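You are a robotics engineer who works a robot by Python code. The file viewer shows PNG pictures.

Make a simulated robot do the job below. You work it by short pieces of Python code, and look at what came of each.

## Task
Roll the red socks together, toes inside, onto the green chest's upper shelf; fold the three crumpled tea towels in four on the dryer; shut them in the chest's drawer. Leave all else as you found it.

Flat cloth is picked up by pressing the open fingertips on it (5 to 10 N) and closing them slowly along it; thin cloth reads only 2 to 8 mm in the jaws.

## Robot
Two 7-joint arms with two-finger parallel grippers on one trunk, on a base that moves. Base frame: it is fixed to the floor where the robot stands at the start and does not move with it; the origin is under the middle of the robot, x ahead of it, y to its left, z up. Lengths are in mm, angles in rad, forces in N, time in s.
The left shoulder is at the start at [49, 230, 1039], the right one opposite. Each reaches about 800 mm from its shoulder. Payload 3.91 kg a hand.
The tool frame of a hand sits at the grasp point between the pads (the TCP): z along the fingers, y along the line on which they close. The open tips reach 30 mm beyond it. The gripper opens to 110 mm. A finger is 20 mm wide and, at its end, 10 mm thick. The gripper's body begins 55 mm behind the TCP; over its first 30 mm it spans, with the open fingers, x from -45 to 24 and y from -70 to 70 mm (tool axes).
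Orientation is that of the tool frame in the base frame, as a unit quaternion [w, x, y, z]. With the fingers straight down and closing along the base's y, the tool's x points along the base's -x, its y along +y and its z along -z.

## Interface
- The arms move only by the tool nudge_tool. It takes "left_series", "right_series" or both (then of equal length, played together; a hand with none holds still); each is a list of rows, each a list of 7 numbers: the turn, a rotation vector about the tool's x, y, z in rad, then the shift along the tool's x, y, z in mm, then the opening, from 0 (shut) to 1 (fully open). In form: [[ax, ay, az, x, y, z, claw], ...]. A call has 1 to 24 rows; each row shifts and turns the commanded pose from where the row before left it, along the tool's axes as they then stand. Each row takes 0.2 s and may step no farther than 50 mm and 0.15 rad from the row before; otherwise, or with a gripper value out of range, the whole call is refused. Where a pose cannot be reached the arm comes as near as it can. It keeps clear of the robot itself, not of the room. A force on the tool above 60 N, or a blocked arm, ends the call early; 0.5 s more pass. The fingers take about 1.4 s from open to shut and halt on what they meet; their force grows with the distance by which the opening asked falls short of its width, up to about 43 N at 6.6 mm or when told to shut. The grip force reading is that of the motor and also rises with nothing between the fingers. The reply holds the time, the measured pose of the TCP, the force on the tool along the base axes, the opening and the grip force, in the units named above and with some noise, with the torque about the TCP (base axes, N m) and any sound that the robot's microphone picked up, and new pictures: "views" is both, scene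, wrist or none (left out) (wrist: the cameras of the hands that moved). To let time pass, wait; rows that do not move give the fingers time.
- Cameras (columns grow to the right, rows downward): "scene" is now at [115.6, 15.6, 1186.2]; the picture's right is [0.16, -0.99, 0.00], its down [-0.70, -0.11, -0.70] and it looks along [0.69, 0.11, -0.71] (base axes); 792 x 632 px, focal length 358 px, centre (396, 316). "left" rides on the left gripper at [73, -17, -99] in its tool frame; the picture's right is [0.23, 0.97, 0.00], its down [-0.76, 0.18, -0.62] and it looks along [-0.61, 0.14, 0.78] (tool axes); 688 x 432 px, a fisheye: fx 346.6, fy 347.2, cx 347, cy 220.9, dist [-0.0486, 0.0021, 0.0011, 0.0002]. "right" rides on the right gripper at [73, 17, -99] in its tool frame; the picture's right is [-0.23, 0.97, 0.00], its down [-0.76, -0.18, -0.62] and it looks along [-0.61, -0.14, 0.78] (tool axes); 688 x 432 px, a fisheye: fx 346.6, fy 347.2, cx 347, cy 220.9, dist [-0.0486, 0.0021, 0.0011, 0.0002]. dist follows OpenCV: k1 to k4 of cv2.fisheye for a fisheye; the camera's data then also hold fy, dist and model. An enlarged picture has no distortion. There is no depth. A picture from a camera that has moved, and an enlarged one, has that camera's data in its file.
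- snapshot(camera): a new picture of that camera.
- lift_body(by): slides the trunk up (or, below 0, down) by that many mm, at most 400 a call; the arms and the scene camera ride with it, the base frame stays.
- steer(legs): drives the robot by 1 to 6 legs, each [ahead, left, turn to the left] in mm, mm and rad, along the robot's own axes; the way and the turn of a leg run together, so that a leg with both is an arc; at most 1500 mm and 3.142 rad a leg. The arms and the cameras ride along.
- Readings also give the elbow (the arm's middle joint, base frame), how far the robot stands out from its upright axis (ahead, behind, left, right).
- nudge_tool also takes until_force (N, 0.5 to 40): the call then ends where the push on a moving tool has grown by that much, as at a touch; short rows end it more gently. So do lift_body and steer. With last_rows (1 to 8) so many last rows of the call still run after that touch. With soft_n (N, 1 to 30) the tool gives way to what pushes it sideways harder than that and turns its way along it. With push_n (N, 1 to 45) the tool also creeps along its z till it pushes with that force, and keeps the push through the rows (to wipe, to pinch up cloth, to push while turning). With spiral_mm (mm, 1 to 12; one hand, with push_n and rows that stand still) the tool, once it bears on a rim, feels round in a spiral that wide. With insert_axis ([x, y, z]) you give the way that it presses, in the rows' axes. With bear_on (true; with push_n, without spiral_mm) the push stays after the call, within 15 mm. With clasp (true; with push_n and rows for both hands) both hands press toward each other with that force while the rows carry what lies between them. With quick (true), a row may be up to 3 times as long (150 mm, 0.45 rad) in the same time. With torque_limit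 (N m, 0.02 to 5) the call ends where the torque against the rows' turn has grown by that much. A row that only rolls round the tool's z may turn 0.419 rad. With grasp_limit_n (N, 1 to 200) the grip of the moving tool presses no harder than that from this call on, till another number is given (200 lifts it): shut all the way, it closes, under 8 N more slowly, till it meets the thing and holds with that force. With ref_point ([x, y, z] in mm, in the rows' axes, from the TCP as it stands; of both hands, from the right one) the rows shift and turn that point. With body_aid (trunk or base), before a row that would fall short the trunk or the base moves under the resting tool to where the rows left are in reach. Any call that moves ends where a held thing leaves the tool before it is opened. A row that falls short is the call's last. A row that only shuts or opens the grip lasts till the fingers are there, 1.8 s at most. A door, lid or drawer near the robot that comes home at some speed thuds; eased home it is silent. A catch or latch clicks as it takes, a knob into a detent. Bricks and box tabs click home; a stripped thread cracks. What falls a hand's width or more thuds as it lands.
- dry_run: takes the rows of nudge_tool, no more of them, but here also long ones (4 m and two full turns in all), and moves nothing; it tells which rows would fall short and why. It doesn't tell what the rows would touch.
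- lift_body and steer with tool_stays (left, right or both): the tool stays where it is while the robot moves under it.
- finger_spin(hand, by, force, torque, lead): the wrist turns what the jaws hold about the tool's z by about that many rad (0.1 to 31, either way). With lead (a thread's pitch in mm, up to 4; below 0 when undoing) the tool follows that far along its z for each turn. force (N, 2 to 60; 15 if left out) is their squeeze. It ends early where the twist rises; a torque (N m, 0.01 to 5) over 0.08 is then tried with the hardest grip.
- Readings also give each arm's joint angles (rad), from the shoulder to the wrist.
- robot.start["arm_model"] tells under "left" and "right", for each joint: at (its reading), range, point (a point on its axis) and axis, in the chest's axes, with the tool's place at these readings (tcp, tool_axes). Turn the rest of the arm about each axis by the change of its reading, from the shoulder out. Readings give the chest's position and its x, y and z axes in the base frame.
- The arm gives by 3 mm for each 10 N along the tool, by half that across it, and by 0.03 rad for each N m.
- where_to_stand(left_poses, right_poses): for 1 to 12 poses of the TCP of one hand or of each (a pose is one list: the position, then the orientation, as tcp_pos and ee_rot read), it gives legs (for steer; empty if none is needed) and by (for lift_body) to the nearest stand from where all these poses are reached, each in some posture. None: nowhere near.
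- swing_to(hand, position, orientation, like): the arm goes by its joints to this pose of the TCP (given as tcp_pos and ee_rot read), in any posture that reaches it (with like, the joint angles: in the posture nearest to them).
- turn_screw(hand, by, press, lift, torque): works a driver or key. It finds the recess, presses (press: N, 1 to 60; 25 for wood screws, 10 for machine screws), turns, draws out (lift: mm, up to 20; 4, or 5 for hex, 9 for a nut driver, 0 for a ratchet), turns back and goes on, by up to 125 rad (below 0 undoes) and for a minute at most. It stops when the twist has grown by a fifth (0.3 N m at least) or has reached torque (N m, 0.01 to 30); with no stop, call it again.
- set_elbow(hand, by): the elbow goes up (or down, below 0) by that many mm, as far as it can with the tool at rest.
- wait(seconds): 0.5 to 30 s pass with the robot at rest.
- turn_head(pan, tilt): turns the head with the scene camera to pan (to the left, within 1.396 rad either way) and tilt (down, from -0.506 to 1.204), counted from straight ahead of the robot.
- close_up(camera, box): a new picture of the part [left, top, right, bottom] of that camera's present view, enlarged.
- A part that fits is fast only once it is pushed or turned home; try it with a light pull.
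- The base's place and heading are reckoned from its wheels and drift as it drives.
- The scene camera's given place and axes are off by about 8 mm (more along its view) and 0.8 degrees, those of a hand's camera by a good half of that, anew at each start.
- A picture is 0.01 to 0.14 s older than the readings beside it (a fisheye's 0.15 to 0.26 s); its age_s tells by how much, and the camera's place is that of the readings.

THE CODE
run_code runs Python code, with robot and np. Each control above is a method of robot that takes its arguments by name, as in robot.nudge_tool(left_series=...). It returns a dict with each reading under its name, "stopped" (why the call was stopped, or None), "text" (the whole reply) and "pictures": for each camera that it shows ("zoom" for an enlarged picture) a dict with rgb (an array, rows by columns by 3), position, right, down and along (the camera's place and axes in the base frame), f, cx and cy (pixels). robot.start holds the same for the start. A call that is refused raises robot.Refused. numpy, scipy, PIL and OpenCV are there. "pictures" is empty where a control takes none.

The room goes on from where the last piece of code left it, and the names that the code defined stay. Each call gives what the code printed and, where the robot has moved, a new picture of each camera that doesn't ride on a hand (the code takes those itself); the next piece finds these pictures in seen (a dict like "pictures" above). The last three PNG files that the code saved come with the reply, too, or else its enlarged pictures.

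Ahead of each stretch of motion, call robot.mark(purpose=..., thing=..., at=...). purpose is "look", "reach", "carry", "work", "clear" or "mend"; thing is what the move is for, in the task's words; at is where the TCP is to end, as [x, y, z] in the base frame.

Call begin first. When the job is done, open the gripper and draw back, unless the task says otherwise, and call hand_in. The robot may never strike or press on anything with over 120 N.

Request:
begin()

```text
The code runs in /workdir/runs/start0.
clock: 0.0
left_tcp_pos: [509.6, 303.2, 969.5]
left_ee_rot: [0.001, -0.003, 1.0, -0.002]
left_ft_force: [0.0, 0.0, 0.0]
left_torque: [0.0, 0.0, 0.0]
left_finger_gap: 109.9
left_grip_force: 0.0
left_joint angles: [1.948, 0.86, -1.752, 1.459, -1.339, 1.702, -2.546]
left_elbow: [253.1, 452.1, 1115.2]
right_tcp_pos: [449.0, -127.1, 873.4]
right_ee_rot: [-0.033, -0.019, 0.999, 0.014]
right_ft_force: [-7.1, 11.4, 1.3]
right_torque: [0.18, 0.17, -0.34]
right_finger_gap: 109.0
right_grip_force: 0.0
right_joint angles: [1.527, 0.621, -1.438, 1.742, -1.515, 1.684, -2.054]
right_elbow: [313.0, -393.0, 1030.1]
trunk travel left (down, up): [-259.0, 244.0]
robot x, y, heading: [1.7, -0.4, 0.008]
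stands out: [560.0, 300.0, 520.0, 460.0]
chest position: [-0.8, 1.2, 1038.6]
chest axes: [[1.0, 0.0011, 0.0008], [-0.0011, 1.0, -0.0012], [-0.0008, 0.0012, 1.0]]
head pan, tilt: [0.157, 0.791]
at 0 s; pictures: scene
```

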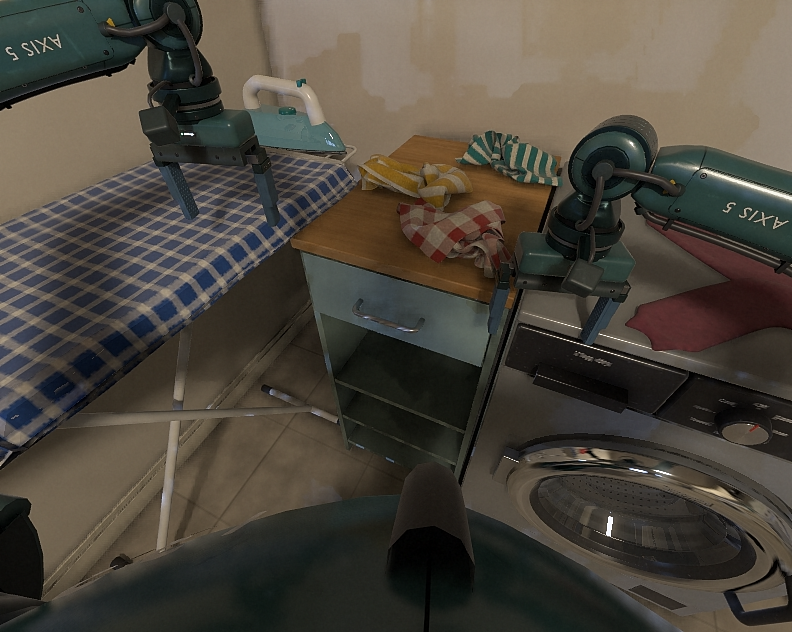

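```python
import json
print({k:(v if k not in('pictures',) else list(v.keys())) for k,v in robot.start.items()})
from PIL import Image
def save(p,name):
    Image.fromarray(np.asarray(p['rgb']).astype(np.uint8)).save(name)
for c in ['scene','left','right']:
    r=robot.snapshot(camera=c)
    p=r['pictures'][c]
    print(c,{k:v for k,v in p.items() if k!='rgb'})
    save(p,c+'.png')
print(r['text'])
```

```text
{'stopped': None, 'text': 'clock: 0.0\nleft_tcp_pos: [509.6, 303.2, 969.5]\nleft_ee_rot: [0.001, -0.003, 1.0, -0.002]\nleft_ft_force: [0.0, 0.0, 0.0]\nleft_torque: [0.0, 0.0, 0.0]\nleft_finger_gap: 109.9\nleft_grip_force: 0.0\nleft_joint angles: [1.948, 0.86, -1.752, 1.459, -1.339, 1.702, -2.546]\nleft_elbow: [253.1, 452.1, 1115.2]\nright_tcp_pos: [449.0, -127.1, 873.4]\nright_ee_rot: [-0.033, -0.019, 0.999, 0.014]\nright_ft_force: [-7.1, 11.4, 1.3]\nright_torque: [0.18, 0.17, -0.34]\nright_finger_gap: 109.0\nright_grip_force: 0.0\nright_joint angles: [1.527, 0.621, -1.438, 1.742, -1.515, 1.684, -2.054]\nright_elbow: [313.0, -393.0, 1030.1]\ntrunk travel left (down, up): [-259.0, 244.0]\nrobot x, y, heading: [1.7, -0.4, 0.008]\nstands out: [560.0, 300.0, 520.0, 460.0]\nchest position: [-0.8, 1.2, 1038.6]\nchest axes: [[1.0, 0.0011, 0.0008], [-0.0011, 1.0, -0.0012], [-0.0008, 0.0012, 1.0]]\nhead pan, tilt: [0.157, 0.791]', 'clock': 0.0, 'left_tcp_pos': [509.6, 303.2, 969.5], 'left_ee_rot': [0.001, -0.003, 1.0, -0.002], 'left_ft_force': [0.0, 0.0, 0.0], 'left_torque': [0.0, 0.0, 0.0], 'left_finger_gap': 109.9, 'left_grip_force': 0.0, 'left_joint angles': [1.948, 0.86, -1.752, 1.459, -1.339, 1.702, -2.546], 'left_elbow': [253.1, 452.1, 1115.2], 'right_tcp_pos': [449.0, -127.1, 873.4], 'right_ee_rot': [-0.033, -0.019, 0.999, 0.014], 'right_ft_force': [-7.1, 11.4, 1.3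], 'right_torque': [0.18, 0.17, -0.34], 'right_finger_gap': 109.0, 'right_grip_force': 0.0, 'right_joint angles': [1.527, 0.621, -1.438, 1.742, -1.515, 1.684, -2.054], 'right_elbow': [313.0, -393.0, 1030.1], 'trunk travel left (down, up)': [-259.0, 244.0], 'robot x, y, heading': [1.7, -0.4, 0.008], 'stands out': [560.0, 300.0, 520.0, 460.0], 'chest position': [-0.8, 1.2, 1038.6], 'chest axes': [[1.0, 0.0011, 0.0008], [-0.0011, 1.0, -0.0012], [-0.0008, 0.0012, 1.0]], 'head pan, tilt': [0.157, 0.791], 'pictures': ['scene', 'right', 'left'], 'arm_model': {'left': {'at': [1.94744, 0.85957, -1.75283, 1.45857, -1.33954, 1.701, -2.54644], 'range': [[-1.15192, 2.96706], [-0.40143, 2.56563], [-2.56563, 2.56563], [0.03491, 2.51327], [-2.86234, 2.86234], [-2.00713, 2.00713], [-3.00197, 3.00197]], 'point': [[50.6, 163.7, 0.2], [50.6, 228.1, 0.2], [107.0, 298.5, 22.6], [254.0, 450.0, 76.9], [343.3, 413.4, 94.0], [511.2, 300.5, 120.7], [511.2, 300.5, 65.7]], 'axis': [[0.0, -1.0, -0.0012], [-0.3671, -0.0012, 0.9302], [-0.6071, -0.7573, -0.2405], [0.2335, 0.1193, -0.965], [-0.8228, 0.5532, -0.1307], [0.5579, 0.8299, 0.0001], [-0.0007, 0.0004, 1.0]], 'slides': [False, False, False, False, False, False, False], 'tcp': [511.3, 300.5, -69.3], 'tool_axes': [[-1.0, -0.0033, -0.0007], [-0.0033, 1.0, -0.0004], [0.0007, -0.0004, -1.0]]}, 'right': {'at': [1.52681, 0.62186, -1.43902, 1.74149, -1.5146, 1.68424, -2.0539], 'range': [[-1.15192, 2.96706], [-0.40143, 2.56563], [-2.56563, 2.56563], [0.03491, 2.51327], [-2.86234, 2.86234], [-2.00713, 2.00713], [-3.00197, 3.00197]], 'point': [[50.6, -165.5, -0.2], [50.6, -229.9, -0.3], [126.1, -284.1, -3.8], [313.9, -394.4, -9.7], [373.8, -317.4, 0.6], [462.8, -135.3, 23.3], [459.1, -133.6, -31.6]], 'axis': [[0.0, -1.0, -0.0012], [-0.0447, 0.0012, -0.999],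 [0.812, -0.5825, -0.0371], [-0.0321, -0.108, 0.9936], [0.4364, 0.8929, 0.1112], [-0.8996, 0.4304, 0.0742], [-0.0677, 0.0305, -0.9972]], 'slides': [False, False, False, False, False, False, False], 'tcp': [450.0, -129.5, -166.2], 'tool_axes': [[-0.9971, -0.038, 0.0665], [-0.0358, 0.9988, 0.033], [-0.0677, 0.0305, -0.9972]]}}}
scene {'position': array([ 115.6,   15.6, 1186.2]), 'right': array([ 0.1583, -0.9874,  0.0013]), 'down': array([-0.7015, -0.1134, -0.7036]), 'along': array([ 0.6949,  0.1104, -0.7106]), 'f': 358.3, 'cx': 396.0, 'cy': 316.0, 'age_s': 0.038}
left {'position': array([ 436.1,  286.7, 1067.7]), 'right': array([-0.2311,  0.9729, -0.0019]), 'down': array([0.7597, 0.1816, 0.6244]), 'along': array([ 0.6078,  0.1428, -0.7811]), 'f': 346.6, 'cx': 347.0, 'cy': 220.9, 'fy': 347.2, 'dist': array([-0.0486,  0.0021,  0.0011,  0.0002]), 'model': 'fisheye', 'age_s': 0.199}
right {'position': array([ 381.8, -115.1,  977.3]), 'right': array([0.1911, 0.9815, 0.016 ]), 'down': array([ 0.8071, -0.1664,  0.5663]), 'along': array([ 0.5585, -0.0952, -0.8241]), 'f': 346.6, 'cx': 347.0, 'cy': 220.9, 'fy': 347.2, 'dist': array([-0.0486,  0.0021,  0.0011,  0.0002]), 'model': 'fisheye', 'age_s': 0.217}
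taken
at 0 s; pictures: scene.png, left.png, right.png
```

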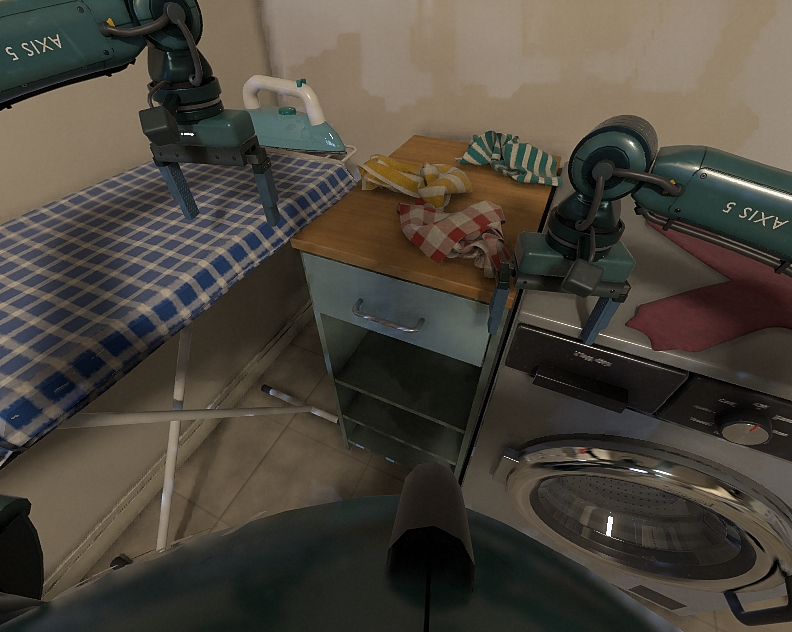

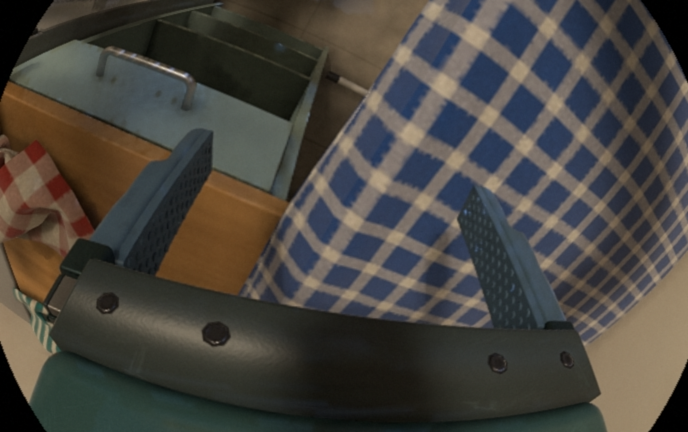

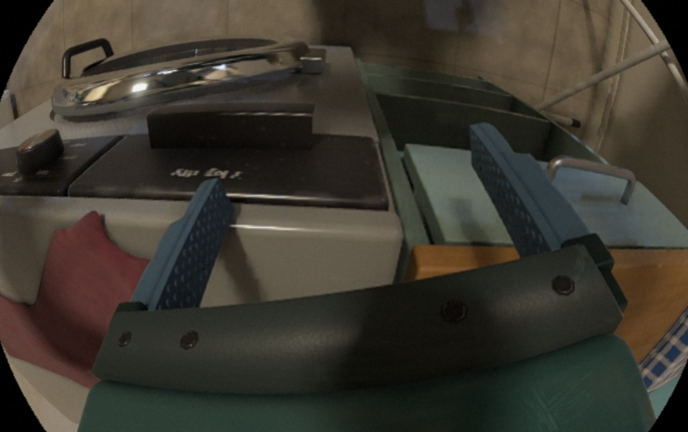

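```python
robot.mark(purpose='look',thing='dryer top and red socks',at=[449,-127,873])
r=robot.turn_head(pan=-0.75,tilt=0.70)
print(r['text'])
p=r['pictures']['scene']; save(p,'s1.png'); s1=p
print({k:v for k,v in p.items() if k!='rgb'})
```

```text
clock: 1.6
left_tcp_pos: [509.9, 302.5, 969.6]
left_ee_rot: [0.001, -0.003, 1.0, -0.002]
left_ft_force: [-0.1, 0.1, -0.1]
left_torque: [-0.01, -0.01, -0.01]
left_finger_gap: 109.9
left_grip_force: 0.0
left_joint angles: [1.948, 0.86, -1.752, 1.459, -1.339, 1.7, -2.546]
left_elbow: [251.9, 451.9, 1115.0]
right_tcp_pos: [448.9, -127.6, 872.9]
right_ee_rot: [-0.034, -0.016, 0.999, 0.014]
right_ft_force: [-2.5, 0.2, 0.4]
right_torque: [-0.01, 0.06, -0.16]
right_finger_gap: 109.0
right_grip_force: 0.0
right_joint angles: [1.527, 0.62, -1.44, 1.74, -1.513, 1.686, -2.047]
right_elbow: [314.0, -392.0, 1030.0]
trunk travel left (down, up): [-259.0, 244.0]
robot x, y, heading: [1.6, -0.4, 0.008]
stands out: [560.0, 300.0, 520.0, 460.0]
chest position: [-0.4, 0.5, 1038.7]
chest axes: [[1.0, 0.0011, 0.0003], [-0.0011, 1.0, 0.0], [-0.0003, 0.0, 1.0]]
head pan, tilt: [-0.749, 0.702]
{'position': array([  96.8,  -62.7, 1194.3]), 'right': array([-6.800e-01, -7.332e-01, -1.000e-04]), 'down': array([-0.4728,  0.4386, -0.7643]), 'along': array([ 0.5604, -0.5196, -0.6449]), 'f': 358.3, 'cx': 396.0, 'cy': 316.0, 'age_s': 0.049}
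at 2 s; pictures: scene, s1.png
```

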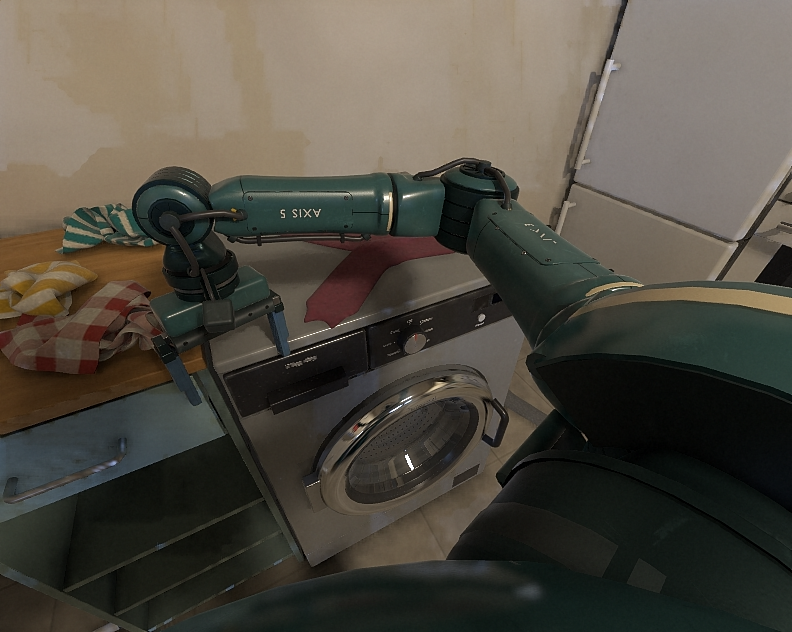

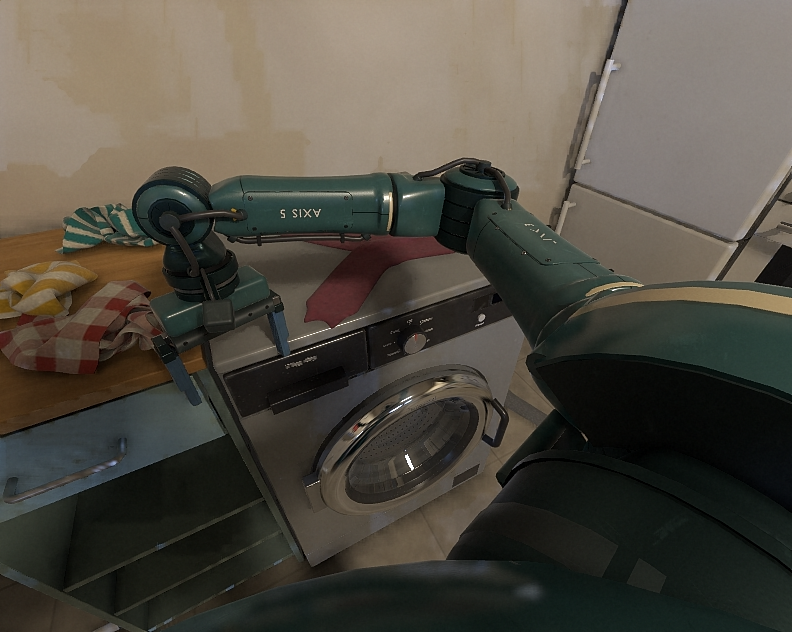

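```python
import cv2
from scipy.spatial.transform import Rotation as Rot, Slerp
np.set_printoptions(precision=1,suppress=True,linewidth=150)
def ray(p,u,v):
    x=(u-p['cx'])/p['f']; y=(v-p['cy'])/p.get('fy',p['f'])
    if p.get('model')=='fisheye':
        td=np.hypot(x,y); k=p['dist']; t=td
        for _ in range(20):
            f=t*(1+k[0]*t**2+k[1]*t**4+k[2]*t**6+k[3]*t**8)-td
            df=1+3*k[0]*t**2+5*k[1]*t**4+7*k[2]*t**6+9*k[3]*t**8
            t-=f/df
        s=np.sin(t)/max(td,1e-9)
        d=np.array(p['right'])*x*s+np.array(p['down'])*y*s+np.array(p['along'])*np.cos(t)
    else:
        d=np.array(p['right'])*x+np.array(p['down'])*y+np.array(p['along'])
    return d/np.linalg.norm(d)
def onz(p,u,v,z):
    d=ray(p,u,v); o=np.array(p['position']); return o+d*(z-o[2])/d[2]
def onplane(p,u,v,P0,n):
    d=ray(p,u,v); o=np.array(p['position']); return o+d*np.dot(np.array(P0)-o,n)/np.dot(d,n)
def proj(p,P):
    P=np.asarray(P,float); q=P-np.array(p['position'])
    x=q@np.array(p['right']); y=q@np.array(p['down']); z=q@np.array(p['along'])
    if p.get('model')=='fisheye':
        r=np.hypot(x,y); t=np.arctan2(r,z); k=p['dist']
        td=t*(1+k[0]*t**2+k[1]*t**4+k[2]*t**6+k[3]*t**8)
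        s=td/np.maximum(r,1e-9)
        return np.stack([p['cx']+p['f']*x*s,p['cy']+p['fy']*y*s],-1)
    z=np.where(z>1,z,np.nan)
    return np.stack([p['cx']+p['f']*x/z,p['cy']+p.get('fy',p['f'])*y/z],-1)
def tri(obs):
    A=np.zeros((3,3));b=np.zeros(3)
    for p,u,v in obs:
        d=ray(p,u,v);M=np.eye(3)-np.outer(d,d);A+=M;b+=M@np.array(p['position'])
    X=np.linalg.solve(A,b)
    return X,[float(np.linalg.norm(np.cross(X-np.array(p['position']),ray(p,u,v)))) for p,u,v in obs]
def ortho(p,z,xr,yr,s=1.5,name=None,grid=50,gain=1.0,marks=()):
    # top view: up = +x, left = +y
    H=int((xr[1]-xr[0])*s);W=int((yr[1]-yr[0])*s)
    X=xr[1]-(np.arange(H)+.5)/s;Y=yr[1]-(np.arange(W)+.5)/s
    G=np.stack(list(np.meshgrid(X,Y,indexing='ij'))+[np.full((H,W),z)],-1)
    uv=np.nan_to_num(proj(p,G),nan=-10).astype(np.float32)
    im=cv2.remap(np.asarray(p['rgb']).astype(np.uint8),uv[...,0],uv[...,1],cv2.INTER_CUBIC)
    im=np.clip(im.astype(float)*gain,0,255).astype(np.uint8)
    if name:
        o=im.copy()
        if grid:
            ov=o.copy()
            for x in range(int(np.ceil(xr[0]/grid))*grid,int(xr[1])+1,grid):
                r_=int((xr[1]-x)*s);cv2.line(ov,(0,r_),(W,r_),(255,255,0),1)
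            for y in range(int(np.ceil(yr[0]/grid))*grid,int(yr[1])+1,grid):
                c=int((yr[1]-y)*s);cv2.line(ov,(c,0),(c,H),(255,255,0),1)
            o=cv2.addWeighted(ov,0.25,o,0.75,0)
            for x in range(int(np.ceil(xr[0]/grid))*grid,int(xr[1])+1,grid):
                r_=int((xr[1]-x)*s);cv2.putText(o,str(x),(2,r_-2),0,0.4,(255,255,255),1)
            for y in range(int(np.ceil(yr[0]/grid))*grid,int(yr[1])+1,grid):
                c=int((yr[1]-y)*s);cv2.putText(o,str(y),(c+2,12),0,0.4,(255,255,255),1)
        for m in marks:
            cv2.drawMarker(o,(int((yr[1]-m[1])*s),int((xr[1]-m[0])*s)),(0,255,0),cv2.MARKER_CROSS,10,1)
        Image.fromarray(o).save(name)
    return im
s0=robot.start['pictures']['scene']; r0=robot.start['pictures']['right']; l0=robot.start['pictures']['left']
print(tri([(s0,291,239),(l0,288,203)]))
print(tri([(s0,626,323),(s1,305,320),(r0,96,211)]))
print(tri([(s0,744,430),(s1,415,344),(r0,38,150)]))
for nm,p,u,v in [('dr FL',s0,519,313),('dr FL',s1,213,363),('dr FR',s1,490,277),('dr BL',s0,563,160),('edge',s0,792,387)]:
    print(nm,onz(p,u,v,850))
for nm,p,u,v in [('ch FL',s0,291,239),('ch BL',s0,416,135),('ch BR',s0,559,157),('ch FR',s0,513,298)]:
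    print(nm,onz(p,u,v,780),onz(p,u,v,820))
```

```text
(array([605.9, 276.6, 841.9]), [0.9547688945663838, 0.9547688945662328])
(array([ 413.7, -196.3,  908.2]), [9.950031255370993, 9.335762130741859, 3.2443845076471574])
(array([ 387.4, -372.6,  781.2]), [3.2188525056856054, 4.040682206210023, 5.817696181215118])
dr FL [476.1 -93.1 850. ]
dr FL [ 487.6 -103.2  850. ]
dr FR [ 362.5 -528.3  850. ]
dr BL [1010.2 -234.6  850. ]
edge [ 405.2 -381.9  850. ]
ch FL [695.6 323.4 780. ] [638.5 293.1 820. ]
ch BL [1326.   144.4  780. ] [1206.8  131.7  820. ]
ch BR [1216.6 -279.   780. ] [1108.2 -250.   820. ]
ch FR [ 586.2 -108.6  780. ] [539.9 -96.4 820. ]
at 2 s; pictures: none, as the robot has not moved
```

```python
robot.mark(purpose='look',thing='dryer top and red socks',at=[449,-127,1093])
r=robot.lift_body(by=220)
print(r['text'])
P={}
for c in ['scene','left','right']:
    p=robot.snapshot(camera=c)['pictures'][c]; P[c]=p; save(p,c+'.png')
s2=P['scene'];r2=P['right'];l2=P['left']
```

```text
clock: 5.0
left_tcp_pos: [510.2, 302.3, 1189.0]
left_ee_rot: [0.001, -0.003, 1.0, -0.002]
left_ft_force: [0.0, -0.4, 0.2]
left_torque: [0.05, 0.0, 0.0]
left_finger_gap: 109.9
left_grip_force: 0.0
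left_joint angles: [1.951, 0.86, -1.758, 1.459, -1.337, 1.698, -2.548]
left_elbow: [252.2, 451.9, 1334.9]
right_tcp_pos: [449.3, -127.7, 1092.3]
right_ee_rot: [-0.033, -0.019, 0.999, 0.014]
right_ft_force: [-0.3, 0.1, -0.2]
right_torque: [-0.01, -0.03, -0.01]
right_finger_gap: 109.0
right_grip_force: 0.1
right_joint angles: [1.527, 0.621, -1.44, 1.742, -1.515, 1.686, -2.054]
right_elbow: [313.9, -393.1, 1249.0]
trunk travel left (down, up): [-479.0, 24.0]
robot x, y, heading: [1.7, -0.4, 0.008]
stands out: [560.0, 300.0, 520.0, 460.0]
chest position: [-0.0, 0.4, 1258.2]
chest axes: [[1.0, 0.0011, -0.0001], [-0.0011, 1.0, 0.0], [0.0001, 0.0, 1.0]]
head pan, tilt: [-0.749, 0.702]
at 5 s; pictures: scene, scene.png, left.png, right.png
```

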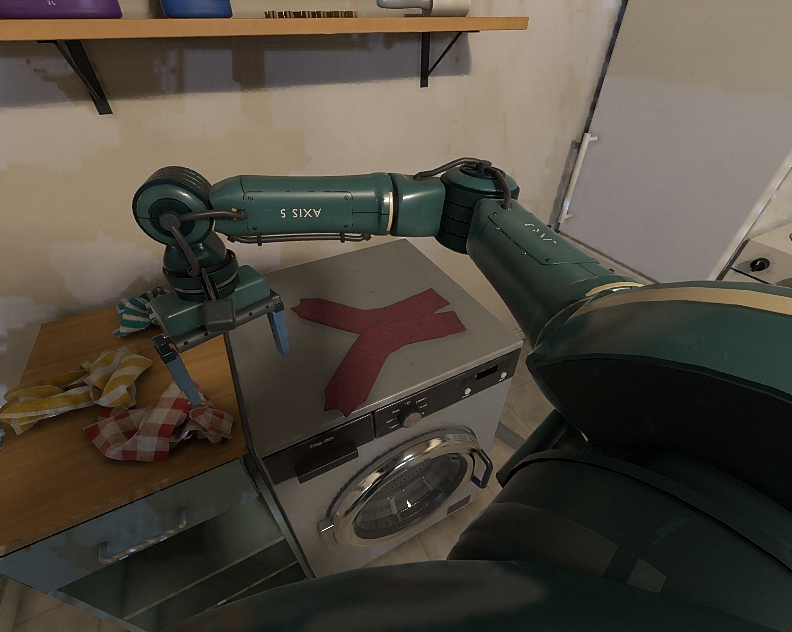

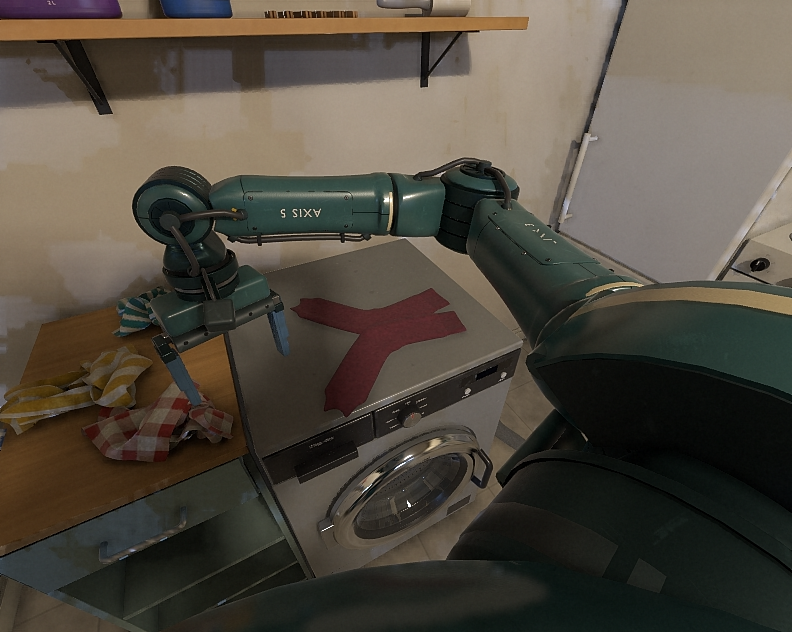

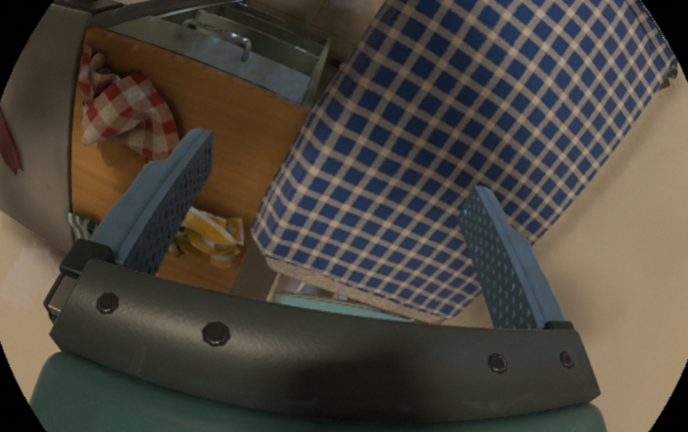

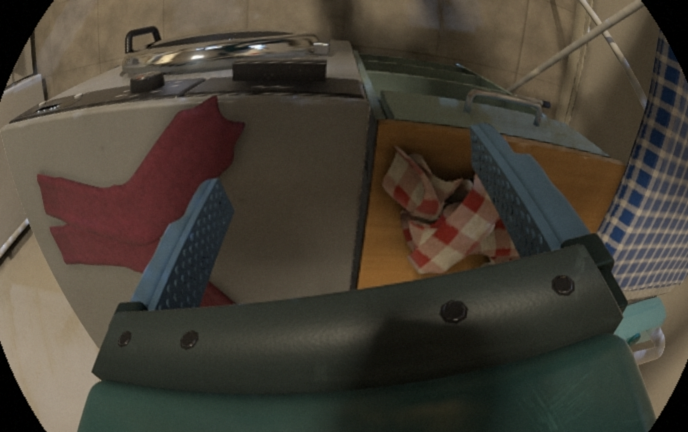

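```python
print(tri([(s0,626,323),(s1,305,320),(s2,325,411),(r2,245,123)]))
print(tri([(s0,655,350),(s1,331,328),(s2,346,417),(r2,216,97),(r0,96,211)]))
print(tri([(s0,744,430),(s1,415,344),(r0,38,150),(s2,412,420),(r2,146,81)]))
z=robot.close_up(camera='scene',box=[210,220,540,483])['pictures']['zoom']; save(z,'z.png'); z2=z
print({k:v for k,v in z.items() if k!='rgb'}, z['rgb'].shape)
ortho(s2,850,(200,1250),(-950,400),s=0.9,name='o.png',grid=100,gain=1.3)
```

```text
(array([ 471. , -231. ,  857.3]), [6.97736739183155, 1.1405940415488884, 1.0360118498255886, 5.272626444624186])
(array([ 432.7, -252. ,  857.1]), [5.802808061962767, 2.116329937592265, 1.6641324080963897, 5.843755481259603, 2.1403087720458074])
(array([ 387.3, -376.1,  779.8]), [5.318619642629849, 4.478056348279453, 4.979834743528079, 3.493240072925484, 7.2265258864058985])
{'position': array([  97.2,  -62.7, 1413.7]), 'right': array([-0.7, -0.7,  0. ]), 'down': array([-0.5,  0.4, -0.8]), 'along': array([ 0.6, -0.5, -0.6]), 'f': 860.0, 'cx': 446.4, 'cy': 230.8, 'age_s': 0.038} (632, 792, 3)
at 5 s; pictures: z.png, o.png
```

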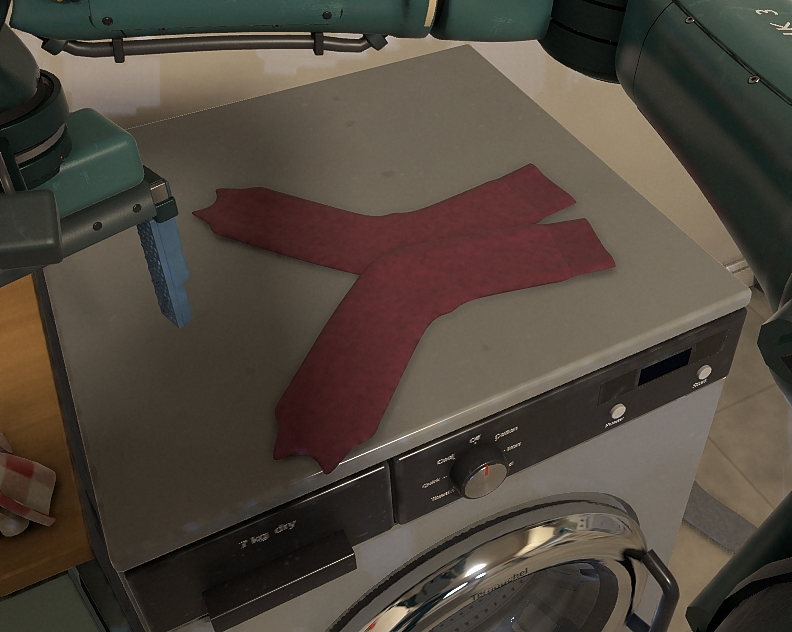

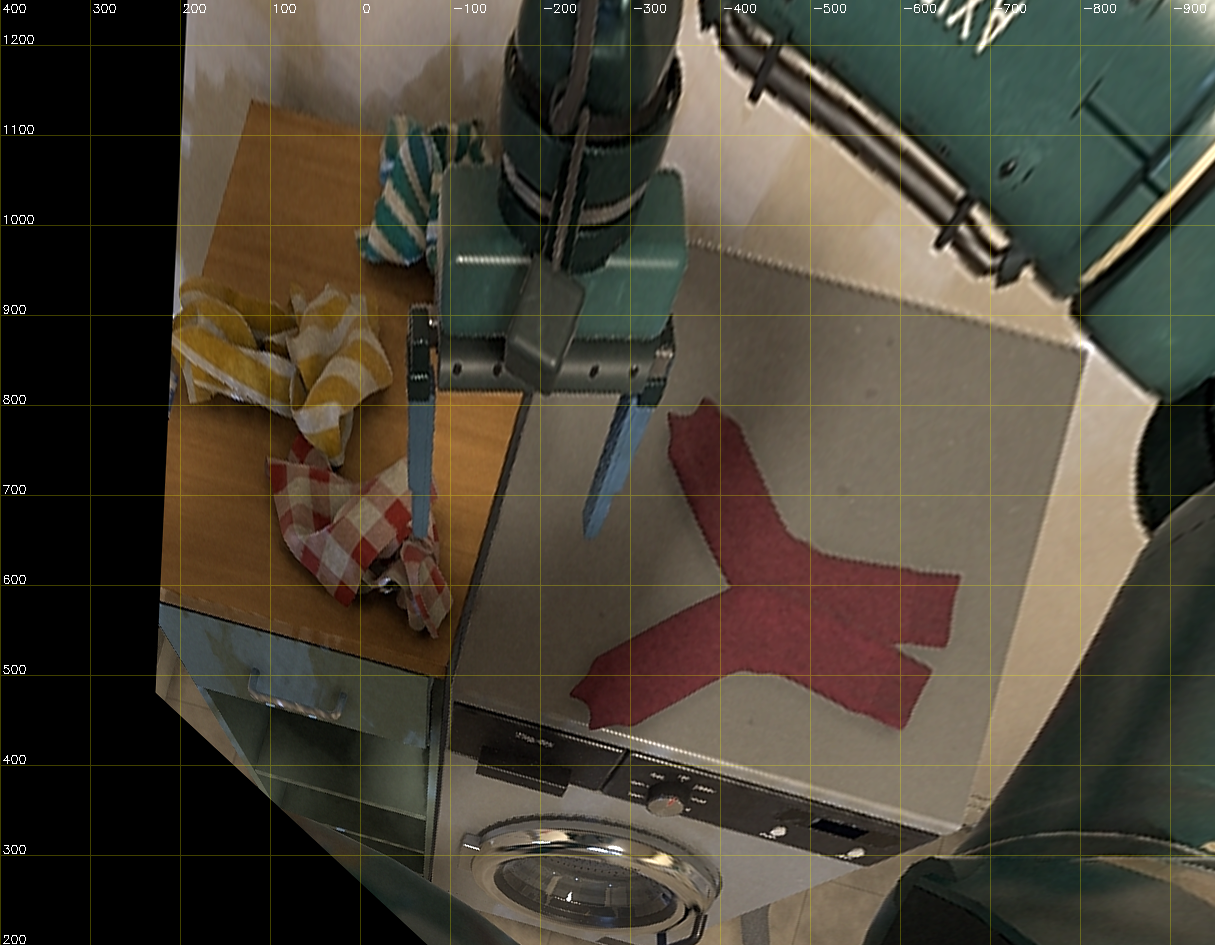

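```python
from scipy.optimize import least_squares
TH=-0.262
def Rz(a): return Rot.from_rotvec([0,0,a]).as_matrix()
def Rx(a): return Rot.from_rotvec([a,0,0]).as_matrix()
def Ry(a): return Rot.from_rotvec([0,a,0]).as_matrix()
RF=Rz(TH)   # furniture frame -> base frame
def W(p): return np.asarray(p,float)@RF.T
def F(p): return np.asarray(p,float)@RF
def camF(p):
    q=dict(p)
    for k in ['position','right','down','along']: q[k]=F(p[k])
    return q
AM=robot.start['arm_model']
def rodr(a,t):
    K=np.array([[0,-a[2],a[1]],[a[2],0,-a[0]],[-a[1],a[0],0]]);return np.eye(3)+np.sin(t)*K+(1-np.cos(t))*K@K
AMn={h:dict(at=np.array(AM[h]['at']),rng=np.array(AM[h]['range']),pt=np.array(AM[h]['point']),ax=np.array([np.array(a)/np.linalg.norm(a) for a in AM[h]['axis']]),tcp=np.array(AM[h]['tcp']),R=Rot.from_matrix(np.array(AM[h]['tool_axes']).T).as_matrix()) for h in AM}
def fk(h,q,allp=False):
    m=AMn[h];R=np.eye(3);t=np.zeros(3);pts=[]
    for i in range(7):
        pts.append(R@m['pt'][i]+t)
        Ri=rodr(m['ax'][i],q[i]-m['at'][i]);ti=m['pt'][i]-Ri@m['pt'][i]
        t=R@ti+t;R=R@Ri
    if allp: return R@m['tcp']+t,R@m['R'],np.array(pts)
    return R@m['tcp']+t,R@m['R']
def q2R(q): return Rot.from_quat([q[1],q[2],q[3],q[0]]).as_matrix()
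def R2q(R):
    q=Rot.from_matrix(R).as_quat();return [float(q[3]),float(q[0]),float(q[1]),float(q[2])]
for h in ['left','right']:
    print(h,fk(h,AMn[h]['at'])[1].round(3).tolist(), q2R(robot.start[h+'_ee_rot']).round(3).tolist())
    print(fk(h,np.zeros(7),True))
S0,S1,S2,R0,R2,L0,L2=[camF(x) for x in (s0,s1,s2,r0,r2,l0,l2)]
print('door handle',tri([(S1,503,412),(S2,490,466),(R2,128,35),(R0,67,53)]))
print('chest FL top',tri([(S0,291,239),(L0,288,203)]))
print('handle L',tri([(S0,355,310),(L0,192,82),(R0,631,177),(S2,103,558),(S1,8,497)]))
print('handle R',tri([(S0,415,330),(L0,106,51),(R0,556,162),(S2,183,526),(S1,123,455)]))
for nm,u,v in [('drawer TL',302,253),('drawer BL',316,311),('drawer BR',483,367),('shelf1 L',335,380),('shelf1 R',465,431),('shelf2 L',342,416),('shelf2 R',456,464),('foot L',348,449)]:
    print(nm,onplane(S0,u,v,[520,0,0],[1,0,0]),onplane(S0,u,v,[540,0,0],[1,0,0]))
z=robot.close_up(camera='scene',box=[0,400,330,632])['pictures']['zoom']; 
Image.fromarray(np.clip(z['rgb']*2.0,0,255).astype(np.uint8)).save('z.png')
ortho(S2,853,(450,1100),(-600,100),s=1.5,name='o.png',grid=50,gain=1.4);
```

```text
left [[-1.0, -0.003, 0.001], [-0.003, 1.0, -0.0], [-0.001, -0.0, -1.0]] [[-1.0, -0.006, 0.002], [-0.006, 1.0, -0.004], [-0.002, -0.004, -1.0]]
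(array([  50. ,  229.2, -799.7]), array([[-1., -0., -0.],
       [-0.,  1.,  0.],
       [ 0.,  0., -1.]]), array([[  50.6,  163.7,    0.2],
       [  50.5,  228.1,    0.3],
       [  50.5,  228.2,  -92.6],
       [  70.4,  228.5, -309.7],
       [  50.3,  228.7, -405.6],
       [  50.1,  228.9, -609.7],
       [  50.1,  229. , -664.7]]))
right [[-0.997, -0.036, -0.068], [-0.038, 0.999, 0.031], [0.067, 0.033, -0.997]] [[-0.997, -0.037, -0.066], [-0.039, 0.999, 0.027], [0.065, 0.029, -0.997]]
(array([  49.8, -229. , -800.3]), array([[-1., -0., -0.],
       [-0.,  1.,  0.],
       [ 0.,  0., -1.]]), array([[  50.6, -165.5,   -0.2],
       [  50.6, -229.9,   -0.3],
       [  50.5, -229.8,  -93.3],
       [  70.2, -229.6, -310.3],
       [  50.2, -229.5, -406.3],
       [  50. , -229.2, -610.2],
       [  49.9, -229.2, -665.3]]))
door handle (array([ 404.3, -460.5,  530.2]), [5.937751593996795, 6.246432778515503, 6.786781007239287, 2.9439743862450145])
chest FL top (array([513.5, 424.1, 841.9]), [0.9547688945663657, 0.9547688945663686])
handle L (array([489.1, 289.4, 750.4]), [3.911721950382696, 0.769728058683242, 5.356295165192956, 4.322976195231263, 4.646804719548308])
handle R (array([485.9, 173.1, 752. ]), [5.850351591382634, 1.7226598051222919, 2.440929965880618, 1.2522802814412155, 6.46996432125899])
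drawer TL [520.  411.6 813.3] [540.  429.4 795.2]
drawer BL [520.  408.9 670.3] [540.  426.5 645.3]
drawer BR [520.   60.  671.7] [540.   60.7 646.7]
shelf1 L [520.  396.7 431.8] [540.  413.8 395.2]
shelf1 R [520.  59. 434.] [540.   59.7 397.5]
shelf2 L [520.  398.4 251.2] [540.  415.6 205.8]
shelf2 R [520.   57.6 255. ] [540.   58.2 209.8]
foot L [520.  402.2  31.9] [540.  419.6 -24.1]
at 5 s; pictures: z.png, o.png
```

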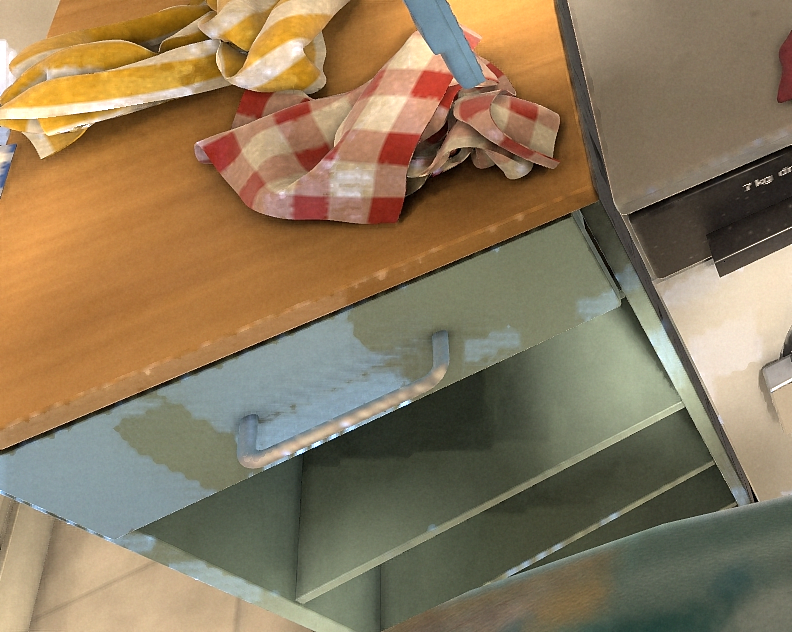

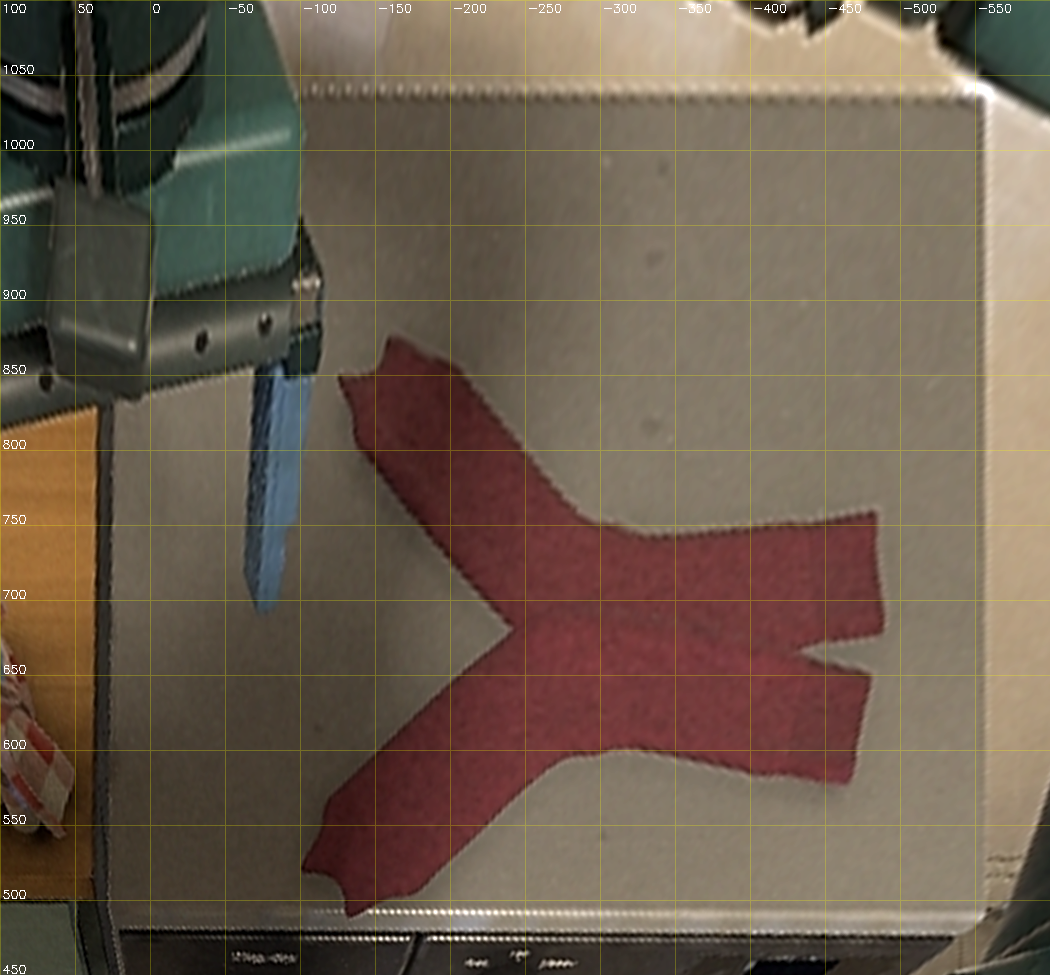

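```python
ST={}
def upd(r):
    for k,v in r.items():
        if k not in('pictures','text'): ST[k]=v
    return r
upd(robot.start)
ST.update({'left_tcp_pos':[510.2,302.3,1189.0],'left_ee_rot':[0.001,-0.003,1.0,-0.002],'right_tcp_pos':[449.3,-127.7,1092.3],'right_ee_rot':[-0.033,-0.019,0.999,0.014]})
upd(r) if 'left_tcp_pos' in r else None
GR={'left':1.0,'right':1.0}
def pose(h): return F(ST[h+'_tcp_pos']), RF.T@q2R(ST[h+'_ee_rot'])
def unit(v): v=np.asarray(v,float);return v/np.linalg.norm(v)
def ori(z,y):
    z=unit(z);y=np.asarray(y,float);y=unit(y-z*(y@z));return np.stack([np.cross(y,z),y,z],1)
def down(yaw=0): return Rz(yaw)@np.diag([-1.,1,-1])   # yaw 0: closing along Y, camera toward the robot
def rows_from(p,R,seq):
    rows=[]
    for (p2,R2,g) in seq:
        w=Rot.from_matrix(R.T@R2).as_rotvec();d=R.T@(np.asarray(p2)-p)
        rows.append([float(x) for x in (*w,*d,min(1,max(0,g)))]);p=np.asarray(p2,float);R=R2
    return rows
def seg_n(a,b,step,astep):
    return max(np.linalg.norm(np.asarray(a[0])-b[0])/step,Rot.from_matrix(a[1].T@b[1]).magnitude()/astep)
def interp(a,b,t):
    w=Rot.from_matrix(a[1].T@b[1]).as_rotvec()
    return (np.asarray(a[0],float)*(1-t)+np.asarray(b[0],float)*t,a[1]@Rot.from_rotvec(w*t).as_matrix(),a[2]*(1-t)+b[2]*t)
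def plan(wps,step=40,astep=0.13,start=None):
    # wps: {hand:[(p,R,g),...]} equal lengths; returns dense sequences
    cur={h:((*pose(h),GR[h]) if not start or h not in start else start[h]) for h in wps};out={h:[] for h in wps}
    for i in range(len(next(iter(wps.values())))):
        nx={}
        for h in wps:
            w=list(wps[h][i])+[None]*3
            nx[h]=(cur[h][0] if w[0] is None else np.asarray(w[0],float),cur[h][1] if w[1] is None else w[1],cur[h][2] if w[2] is None else w[2])
        n=max(1,int(np.ceil(max(seg_n(cur[h],nx[h],step,astep) for h in wps)-1e-6)))
        for h in wps: out[h]+=[interp(cur[h],nx[h],(k+1)/n) for k in range(n)]
        cur=nx
    return out
def brief():
    for h in ['left','right']:
        p,R=pose(h)
        print(h,'p',p,'z',R[:,2].round(2).tolist(),'y',R[:,1].round(2).tolist(),'F',F(ST[h+'_ft_force']),'gap',ST[h+'_finger_gap'],'gf',ST[h+'_grip_force'],'q',np.round(ST[h+'_joint angles'],2).tolist())
    b=ST['robot x, y, heading'];print('t',ST['clock'],'base',F([b[0],b[1],0])[:2],round(b[2]-TH,3),'chest z',ST['chest position'][2],'stopped',ST['stopped'])
def extra(r):
    known=('clock','left_','right_','trunk travel','robot x','stands out','chest ','head pan')
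    for l in r['text'].split('\n'):
        if not l.startswith(known): print('  >',l)
def play(seqs,start=None,**kw):
    N=len(next(iter(seqs.values())));i=0;r=None
    prev={h:(pose(h) if not start or h not in start else start[h][:2]) for h in seqs}
    nch=int(np.ceil(N/24));sz=int(np.ceil(N/nch))
    while i<N:
        a={h+'_series':rows_from(*prev[h],seqs[h][i:i+sz]) for h in seqs}
        r=upd(robot.nudge_tool(**a,**kw));extra(r)
        for h in seqs:
            l=seqs[h][i:i+sz][-1];prev[h]=l[:2];GR[h]=l[2]
        if r['stopped']: print('STOPPED',r['stopped']);break
        i+=sz
    return r
def go(left=None,right=None,step=40,astep=0.13,**kw):
    wps={h:w for h,w in(('left',left),('right',right)) if w is not None}
    return play(plan(wps,step,astep),**kw)
def dry(left=None,right=None):
    a={}
    for h,w in(('left',left),('right',right)):
        if w is None: continue
        p,R=pose(h);seq=[];cp,cR=p,R
        for x in w:
            x=list(x)+[None]*2;cp=cp if x[0] is None else np.asarray(x[0],float);cR=cR if x[1] is None else x[1];seq.append((cp,cR,GR[h]))
        a[h+'_series']=rows_from(p,R,seq)
    r=robot.dry_run(**a);print(r['text']);return r
def mark(purpose,thing,at): robot.mark(purpose=purpose,thing=thing,at=[float(x) for x in W(at)])
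def snap(c,name=None,gain=1.0):
    p=camF(robot.snapshot(camera=c)['pictures'][c])
    if name: Image.fromarray(np.clip(p['rgb']*float(gain),0,255).astype(np.uint8)).save(name)
    return p
def zoom(c,box,name=None,gain=1.0):
    p=camF(robot.close_up(camera=c,box=[int(b) for b in box])['pictures']['zoom'])
    if name: Image.fromarray(np.clip(p['rgb']*float(gain),0,255).astype(np.uint8)).save(name)
    return p
def ik(h,p,R,q0,base=None,cz=None,wq=1.0):
    if base is None:
        b=ST['robot x, y, heading'];bb=F([b[0],b[1],0]);base=(bb[0],bb[1],b[2]-TH)
    cz=ST['chest position'][2] if cz is None else cz
    Rb=Rz(base[2]);pl=Rb.T@(np.asarray(p,float)-[base[0],base[1],cz]);Rl=Rb.T@R
    lo,hi=AMn[h]['rng'].T;q0=np.clip(q0,lo+0.031,hi-0.031)
    def f(q):
        a,B=fk(h,q);return np.r_[a-pl,200*Rot.from_matrix(Rl.T@B).as_rotvec(),wq*(q-q0)]
    s=least_squares(f,q0,bounds=(lo+0.03,hi-0.03));e=f(s.x)
    return s.x,np.linalg.norm(e[:3]),np.linalg.norm(e[3:6])/200
brief()
B=(150,-300,0)
for h,pts in(('right',[(590,-450,885),(750,-468,895)]),('left',[(535,-195,885),(830,-215,895)])):
  for yaw in(np.pi/2,-np.pi/2,0):
    for p in pts:
        q,e,ea=ik(h,p,down(yaw),np.array(ST[h+'_joint angles']),B);print(h,round(yaw,2),p,q.round(2).tolist(),round(e,1),round(ea,3))
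```

```text
left p [ 414.5  424.1 1189. ] z [0.0, -0.0, -1.0] y [-0.26, 0.96, -0.0] F [ 0.1 -0.4  0.2] gap 109.9 gf 0.0 q [1.95, 0.86, -1.76, 1.46, -1.34, 1.7, -2.55]
right p [ 467.    -7.  1092.3] z [-0.07, 0.01, -1.0] y [-0.29, 0.96, 0.03] F [-0.3  0.  -0.2] gap 109.0 gf 0.1 q [1.53, 0.62, -1.44, 1.74, -1.52, 1.69, -2.05]
t 5.0 base [1.7 0.1] 0.27 chest z 1258.2 stopped None
right 1.57 (590, -450, 885) [1.79, 0.33, -2.54, 1.85, -1.89, 0.67, -2.97] 17.3 0.199
right 1.57 (750, -468, 895) [1.72, 0.29, -2.54, 1.47, -1.98, 0.55, -2.97] 39.4 0.479
right -1.57 (590, -450, 885) [1.06, 0.64, -1.47, 1.68, -2.01, 1.41, -0.51] 0.0 0.0
right -1.57 (750, -468, 895) [1.26, 0.28, -1.54, 0.78, -1.75, 1.32, -1.05] 0.0 0.0
right 0 (590, -450, 885) [1.2, 0.64, -1.66, 1.68, -1.92, 1.31, -2.04] 0.0 0.0
right 0 (750, -468, 895) [1.27, 0.28, -1.59, 0.78, -1.71, 1.3, -2.62] 0.0 0.0
left 1.57 (535, -195, 885) [1.19, 0.58, -1.72, 1.84, -1.98, 1.33, -0.23] 0.0 0.0
left 1.57 (830, -215, 895) [1.31, -0.15, -1.87, 0.13, -1.36, 1.14, -1.28] 32.1 0.14
left -1.57 (535, -195, 885) [1.81, 0.21, -2.54, 1.91, -1.76, 0.64, -2.97] 7.0 0.08
left -1.57 (830, -215, 895) [1.64, 0.07, -2.54, 1.17, -1.88, 0.47, -2.97] 56.0 0.598
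left 0 (535, -195, 885) [1.33, 0.55, -1.89, 1.84, -1.91, 1.21, -1.76] 0.0 0.0
left 0 (830, -215, 895) [1.31, -0.15, -1.87, 0.13, -1.36, 1.14, -2.85] 32.1 0.14
at 5 s; pictures: none, as the robot has not moved
```

```python
def rel(p,yaw=None):
    b=ST['robot x, y, heading'];bb=F([b[0],b[1],0]);a=b[2]-TH
    return Rz(a)@np.array(p,float)+bb
a=ST['robot x, y, heading'][2]-TH
pl=rel([390,130,1030]);pr=rel([430,-170,1030])
mark('reach','red socks',pr)
go(left=[(pl,down(a+np.radians(120)),0.55)],right=[(pr,down(a-np.pi/2),0.55)],step=35,astep=0.14)
brief();print(ST['stands out'])
Lc=snap('left','left.png',1.5);Rc=snap('right','right.png',1.5)
```

```text
> left joints allow a turn about the tool's z of: [3.142, -2.793]
  > right joints allow a turn about the tool's z of: [3.491, -2.443]
left p [ 342.7  230.1 1029.7] z [-0.0, 0.01, -1.0] y [-0.7, -0.71, -0.0] F [ 0.2 -0.1 -0.3] gap 60.0 gf 0.1 q [1.78, 0.66, -1.94, 2.03, -1.53, 1.29, 0.28]
right p [ 461.5  -49.7 1030.6] z [-0.0, 0.0, -1.0] y [0.97, 0.26, 0.0] F [-0.   0.1  0. ] gap 60.6 gf 0.0 q [1.41, 0.77, -1.5, 1.89, -1.69, 1.57, -0.46]
t 8.5 base [1.7 0.1] 0.27 chest z 1259.6 stopped None
[490.0, 300.0, 470.0, 490.0]
at 8 s; pictures: scene, left.png, right.png
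```

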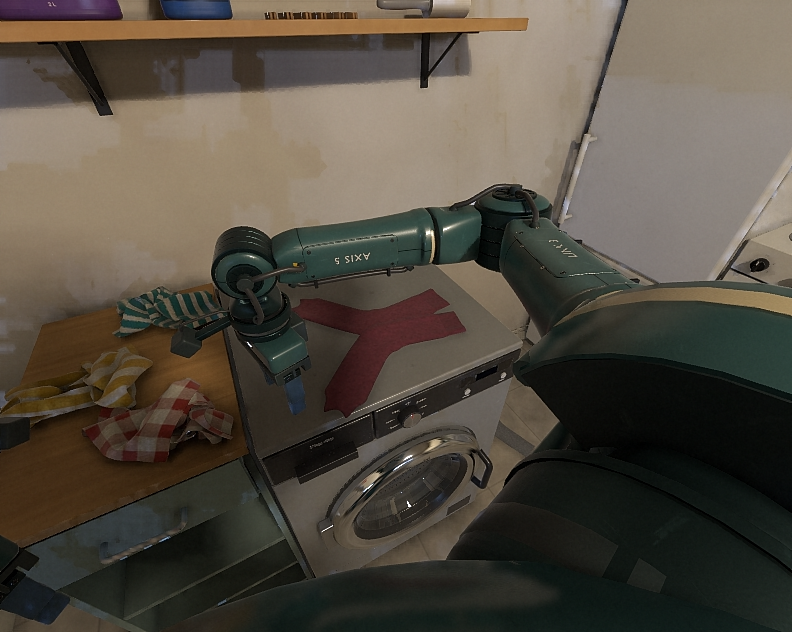

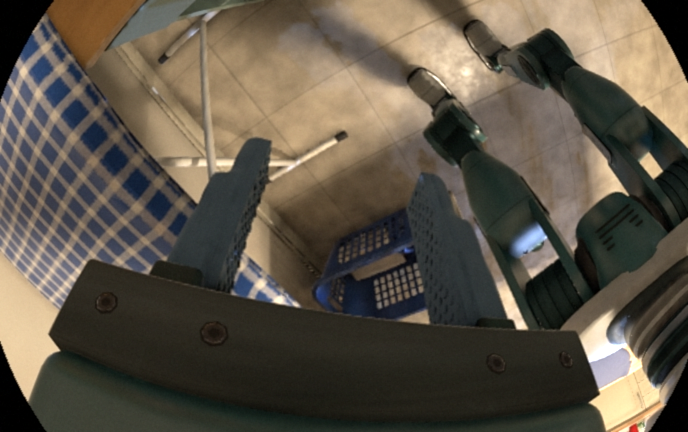

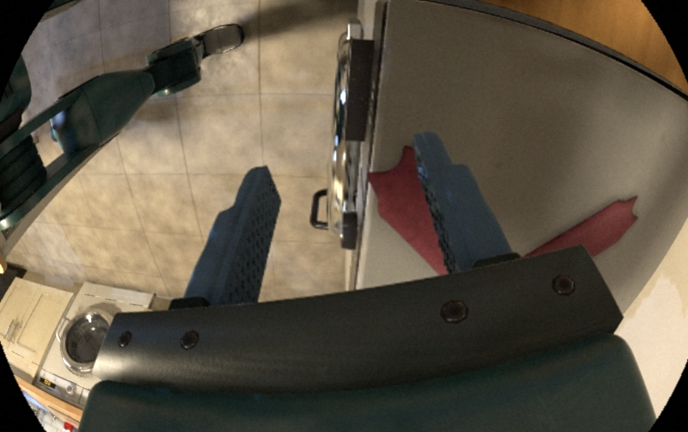

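```python
a=ST['robot x, y, heading'][2]-TH
def torel(p): 
    b=ST['robot x, y, heading'];bb=F([b[0],b[1],0]);return Rz(-(b[2]-TH))@(np.array(p)-bb)
print('toe',torel(onz(Rc,243,35,20)),torel(onz(Lc,413,70,20)),torel(onz(Lc,468,22,20)))
print('heel?',torel(onz(Lc,440,150,60)))
print('knee R',[torel(x) if i==0 else x for i,x in enumerate(tri([(Rc,75,120),(Lc,630,122)]))])
print('board foot',onz(Lc,345,134,10),onz(Lc,160,60,10),'basket',onz(Lc,318,290,250),onz(Lc,410,208,0))
print(tri([(Rc,369,175),(S2,346,417),(R2,216,97)]),tri([(Rc,636,196),(S2,290,309)]))
for z in (848,853,858):
  print(z,onz(Rc,369,175,z),onz(S2,346,417,z),onz(R2,216,97,z))
print(onz(Rc,383,20,853),onz(Rc,358,280,853),'handle',tri([(Rc,313,210),(S2,490,466),(R2,128,35)]))
```

```text
toe [  94.4 -135.2   20. ] [108.3 126.   20. ] [ 110.6 -129.2   20. ]
heel? [-162.9  249.6   60. ]
knee R [array([ 101. , -107.2,  806.3]), [7.1034093649138805, 7.103409364913899]]
board foot [-21.5 467.6  10. ] [610.5 851.9  10. ] basket [-435.2  845.7  250. ] [-442.6  413.7    0. ]
(array([ 483.2, -133. ,  861.5]), [0.9760688225170522, 2.43884031046145, 2.714951609190879]) (array([ 810.5, -121.2,  878.9]), [0.31053726492811273, 0.3105372649282082])
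848 [ 485.4 -140.7  848. ] [ 491.3 -133.   848. ] [ 486.5 -140.9  848. ]
853 [ 485.  -137.7  853. ] [ 488.  -132.1  853. ] [ 485.2 -139.   853. ]
858 [ 484.5 -134.8  858. ] [ 484.6 -131.3  858. ] [ 484.  -137.2  858. ]
[487.1   5.2 853. ] [ 482.9 -281.6  853. ] handle (array([ 402.8, -468.1,  501.3]), [21.865055584847315, 5.614325216570335, 16.8983060047113])
at 8 s; pictures: none, as the robot has not moved
```

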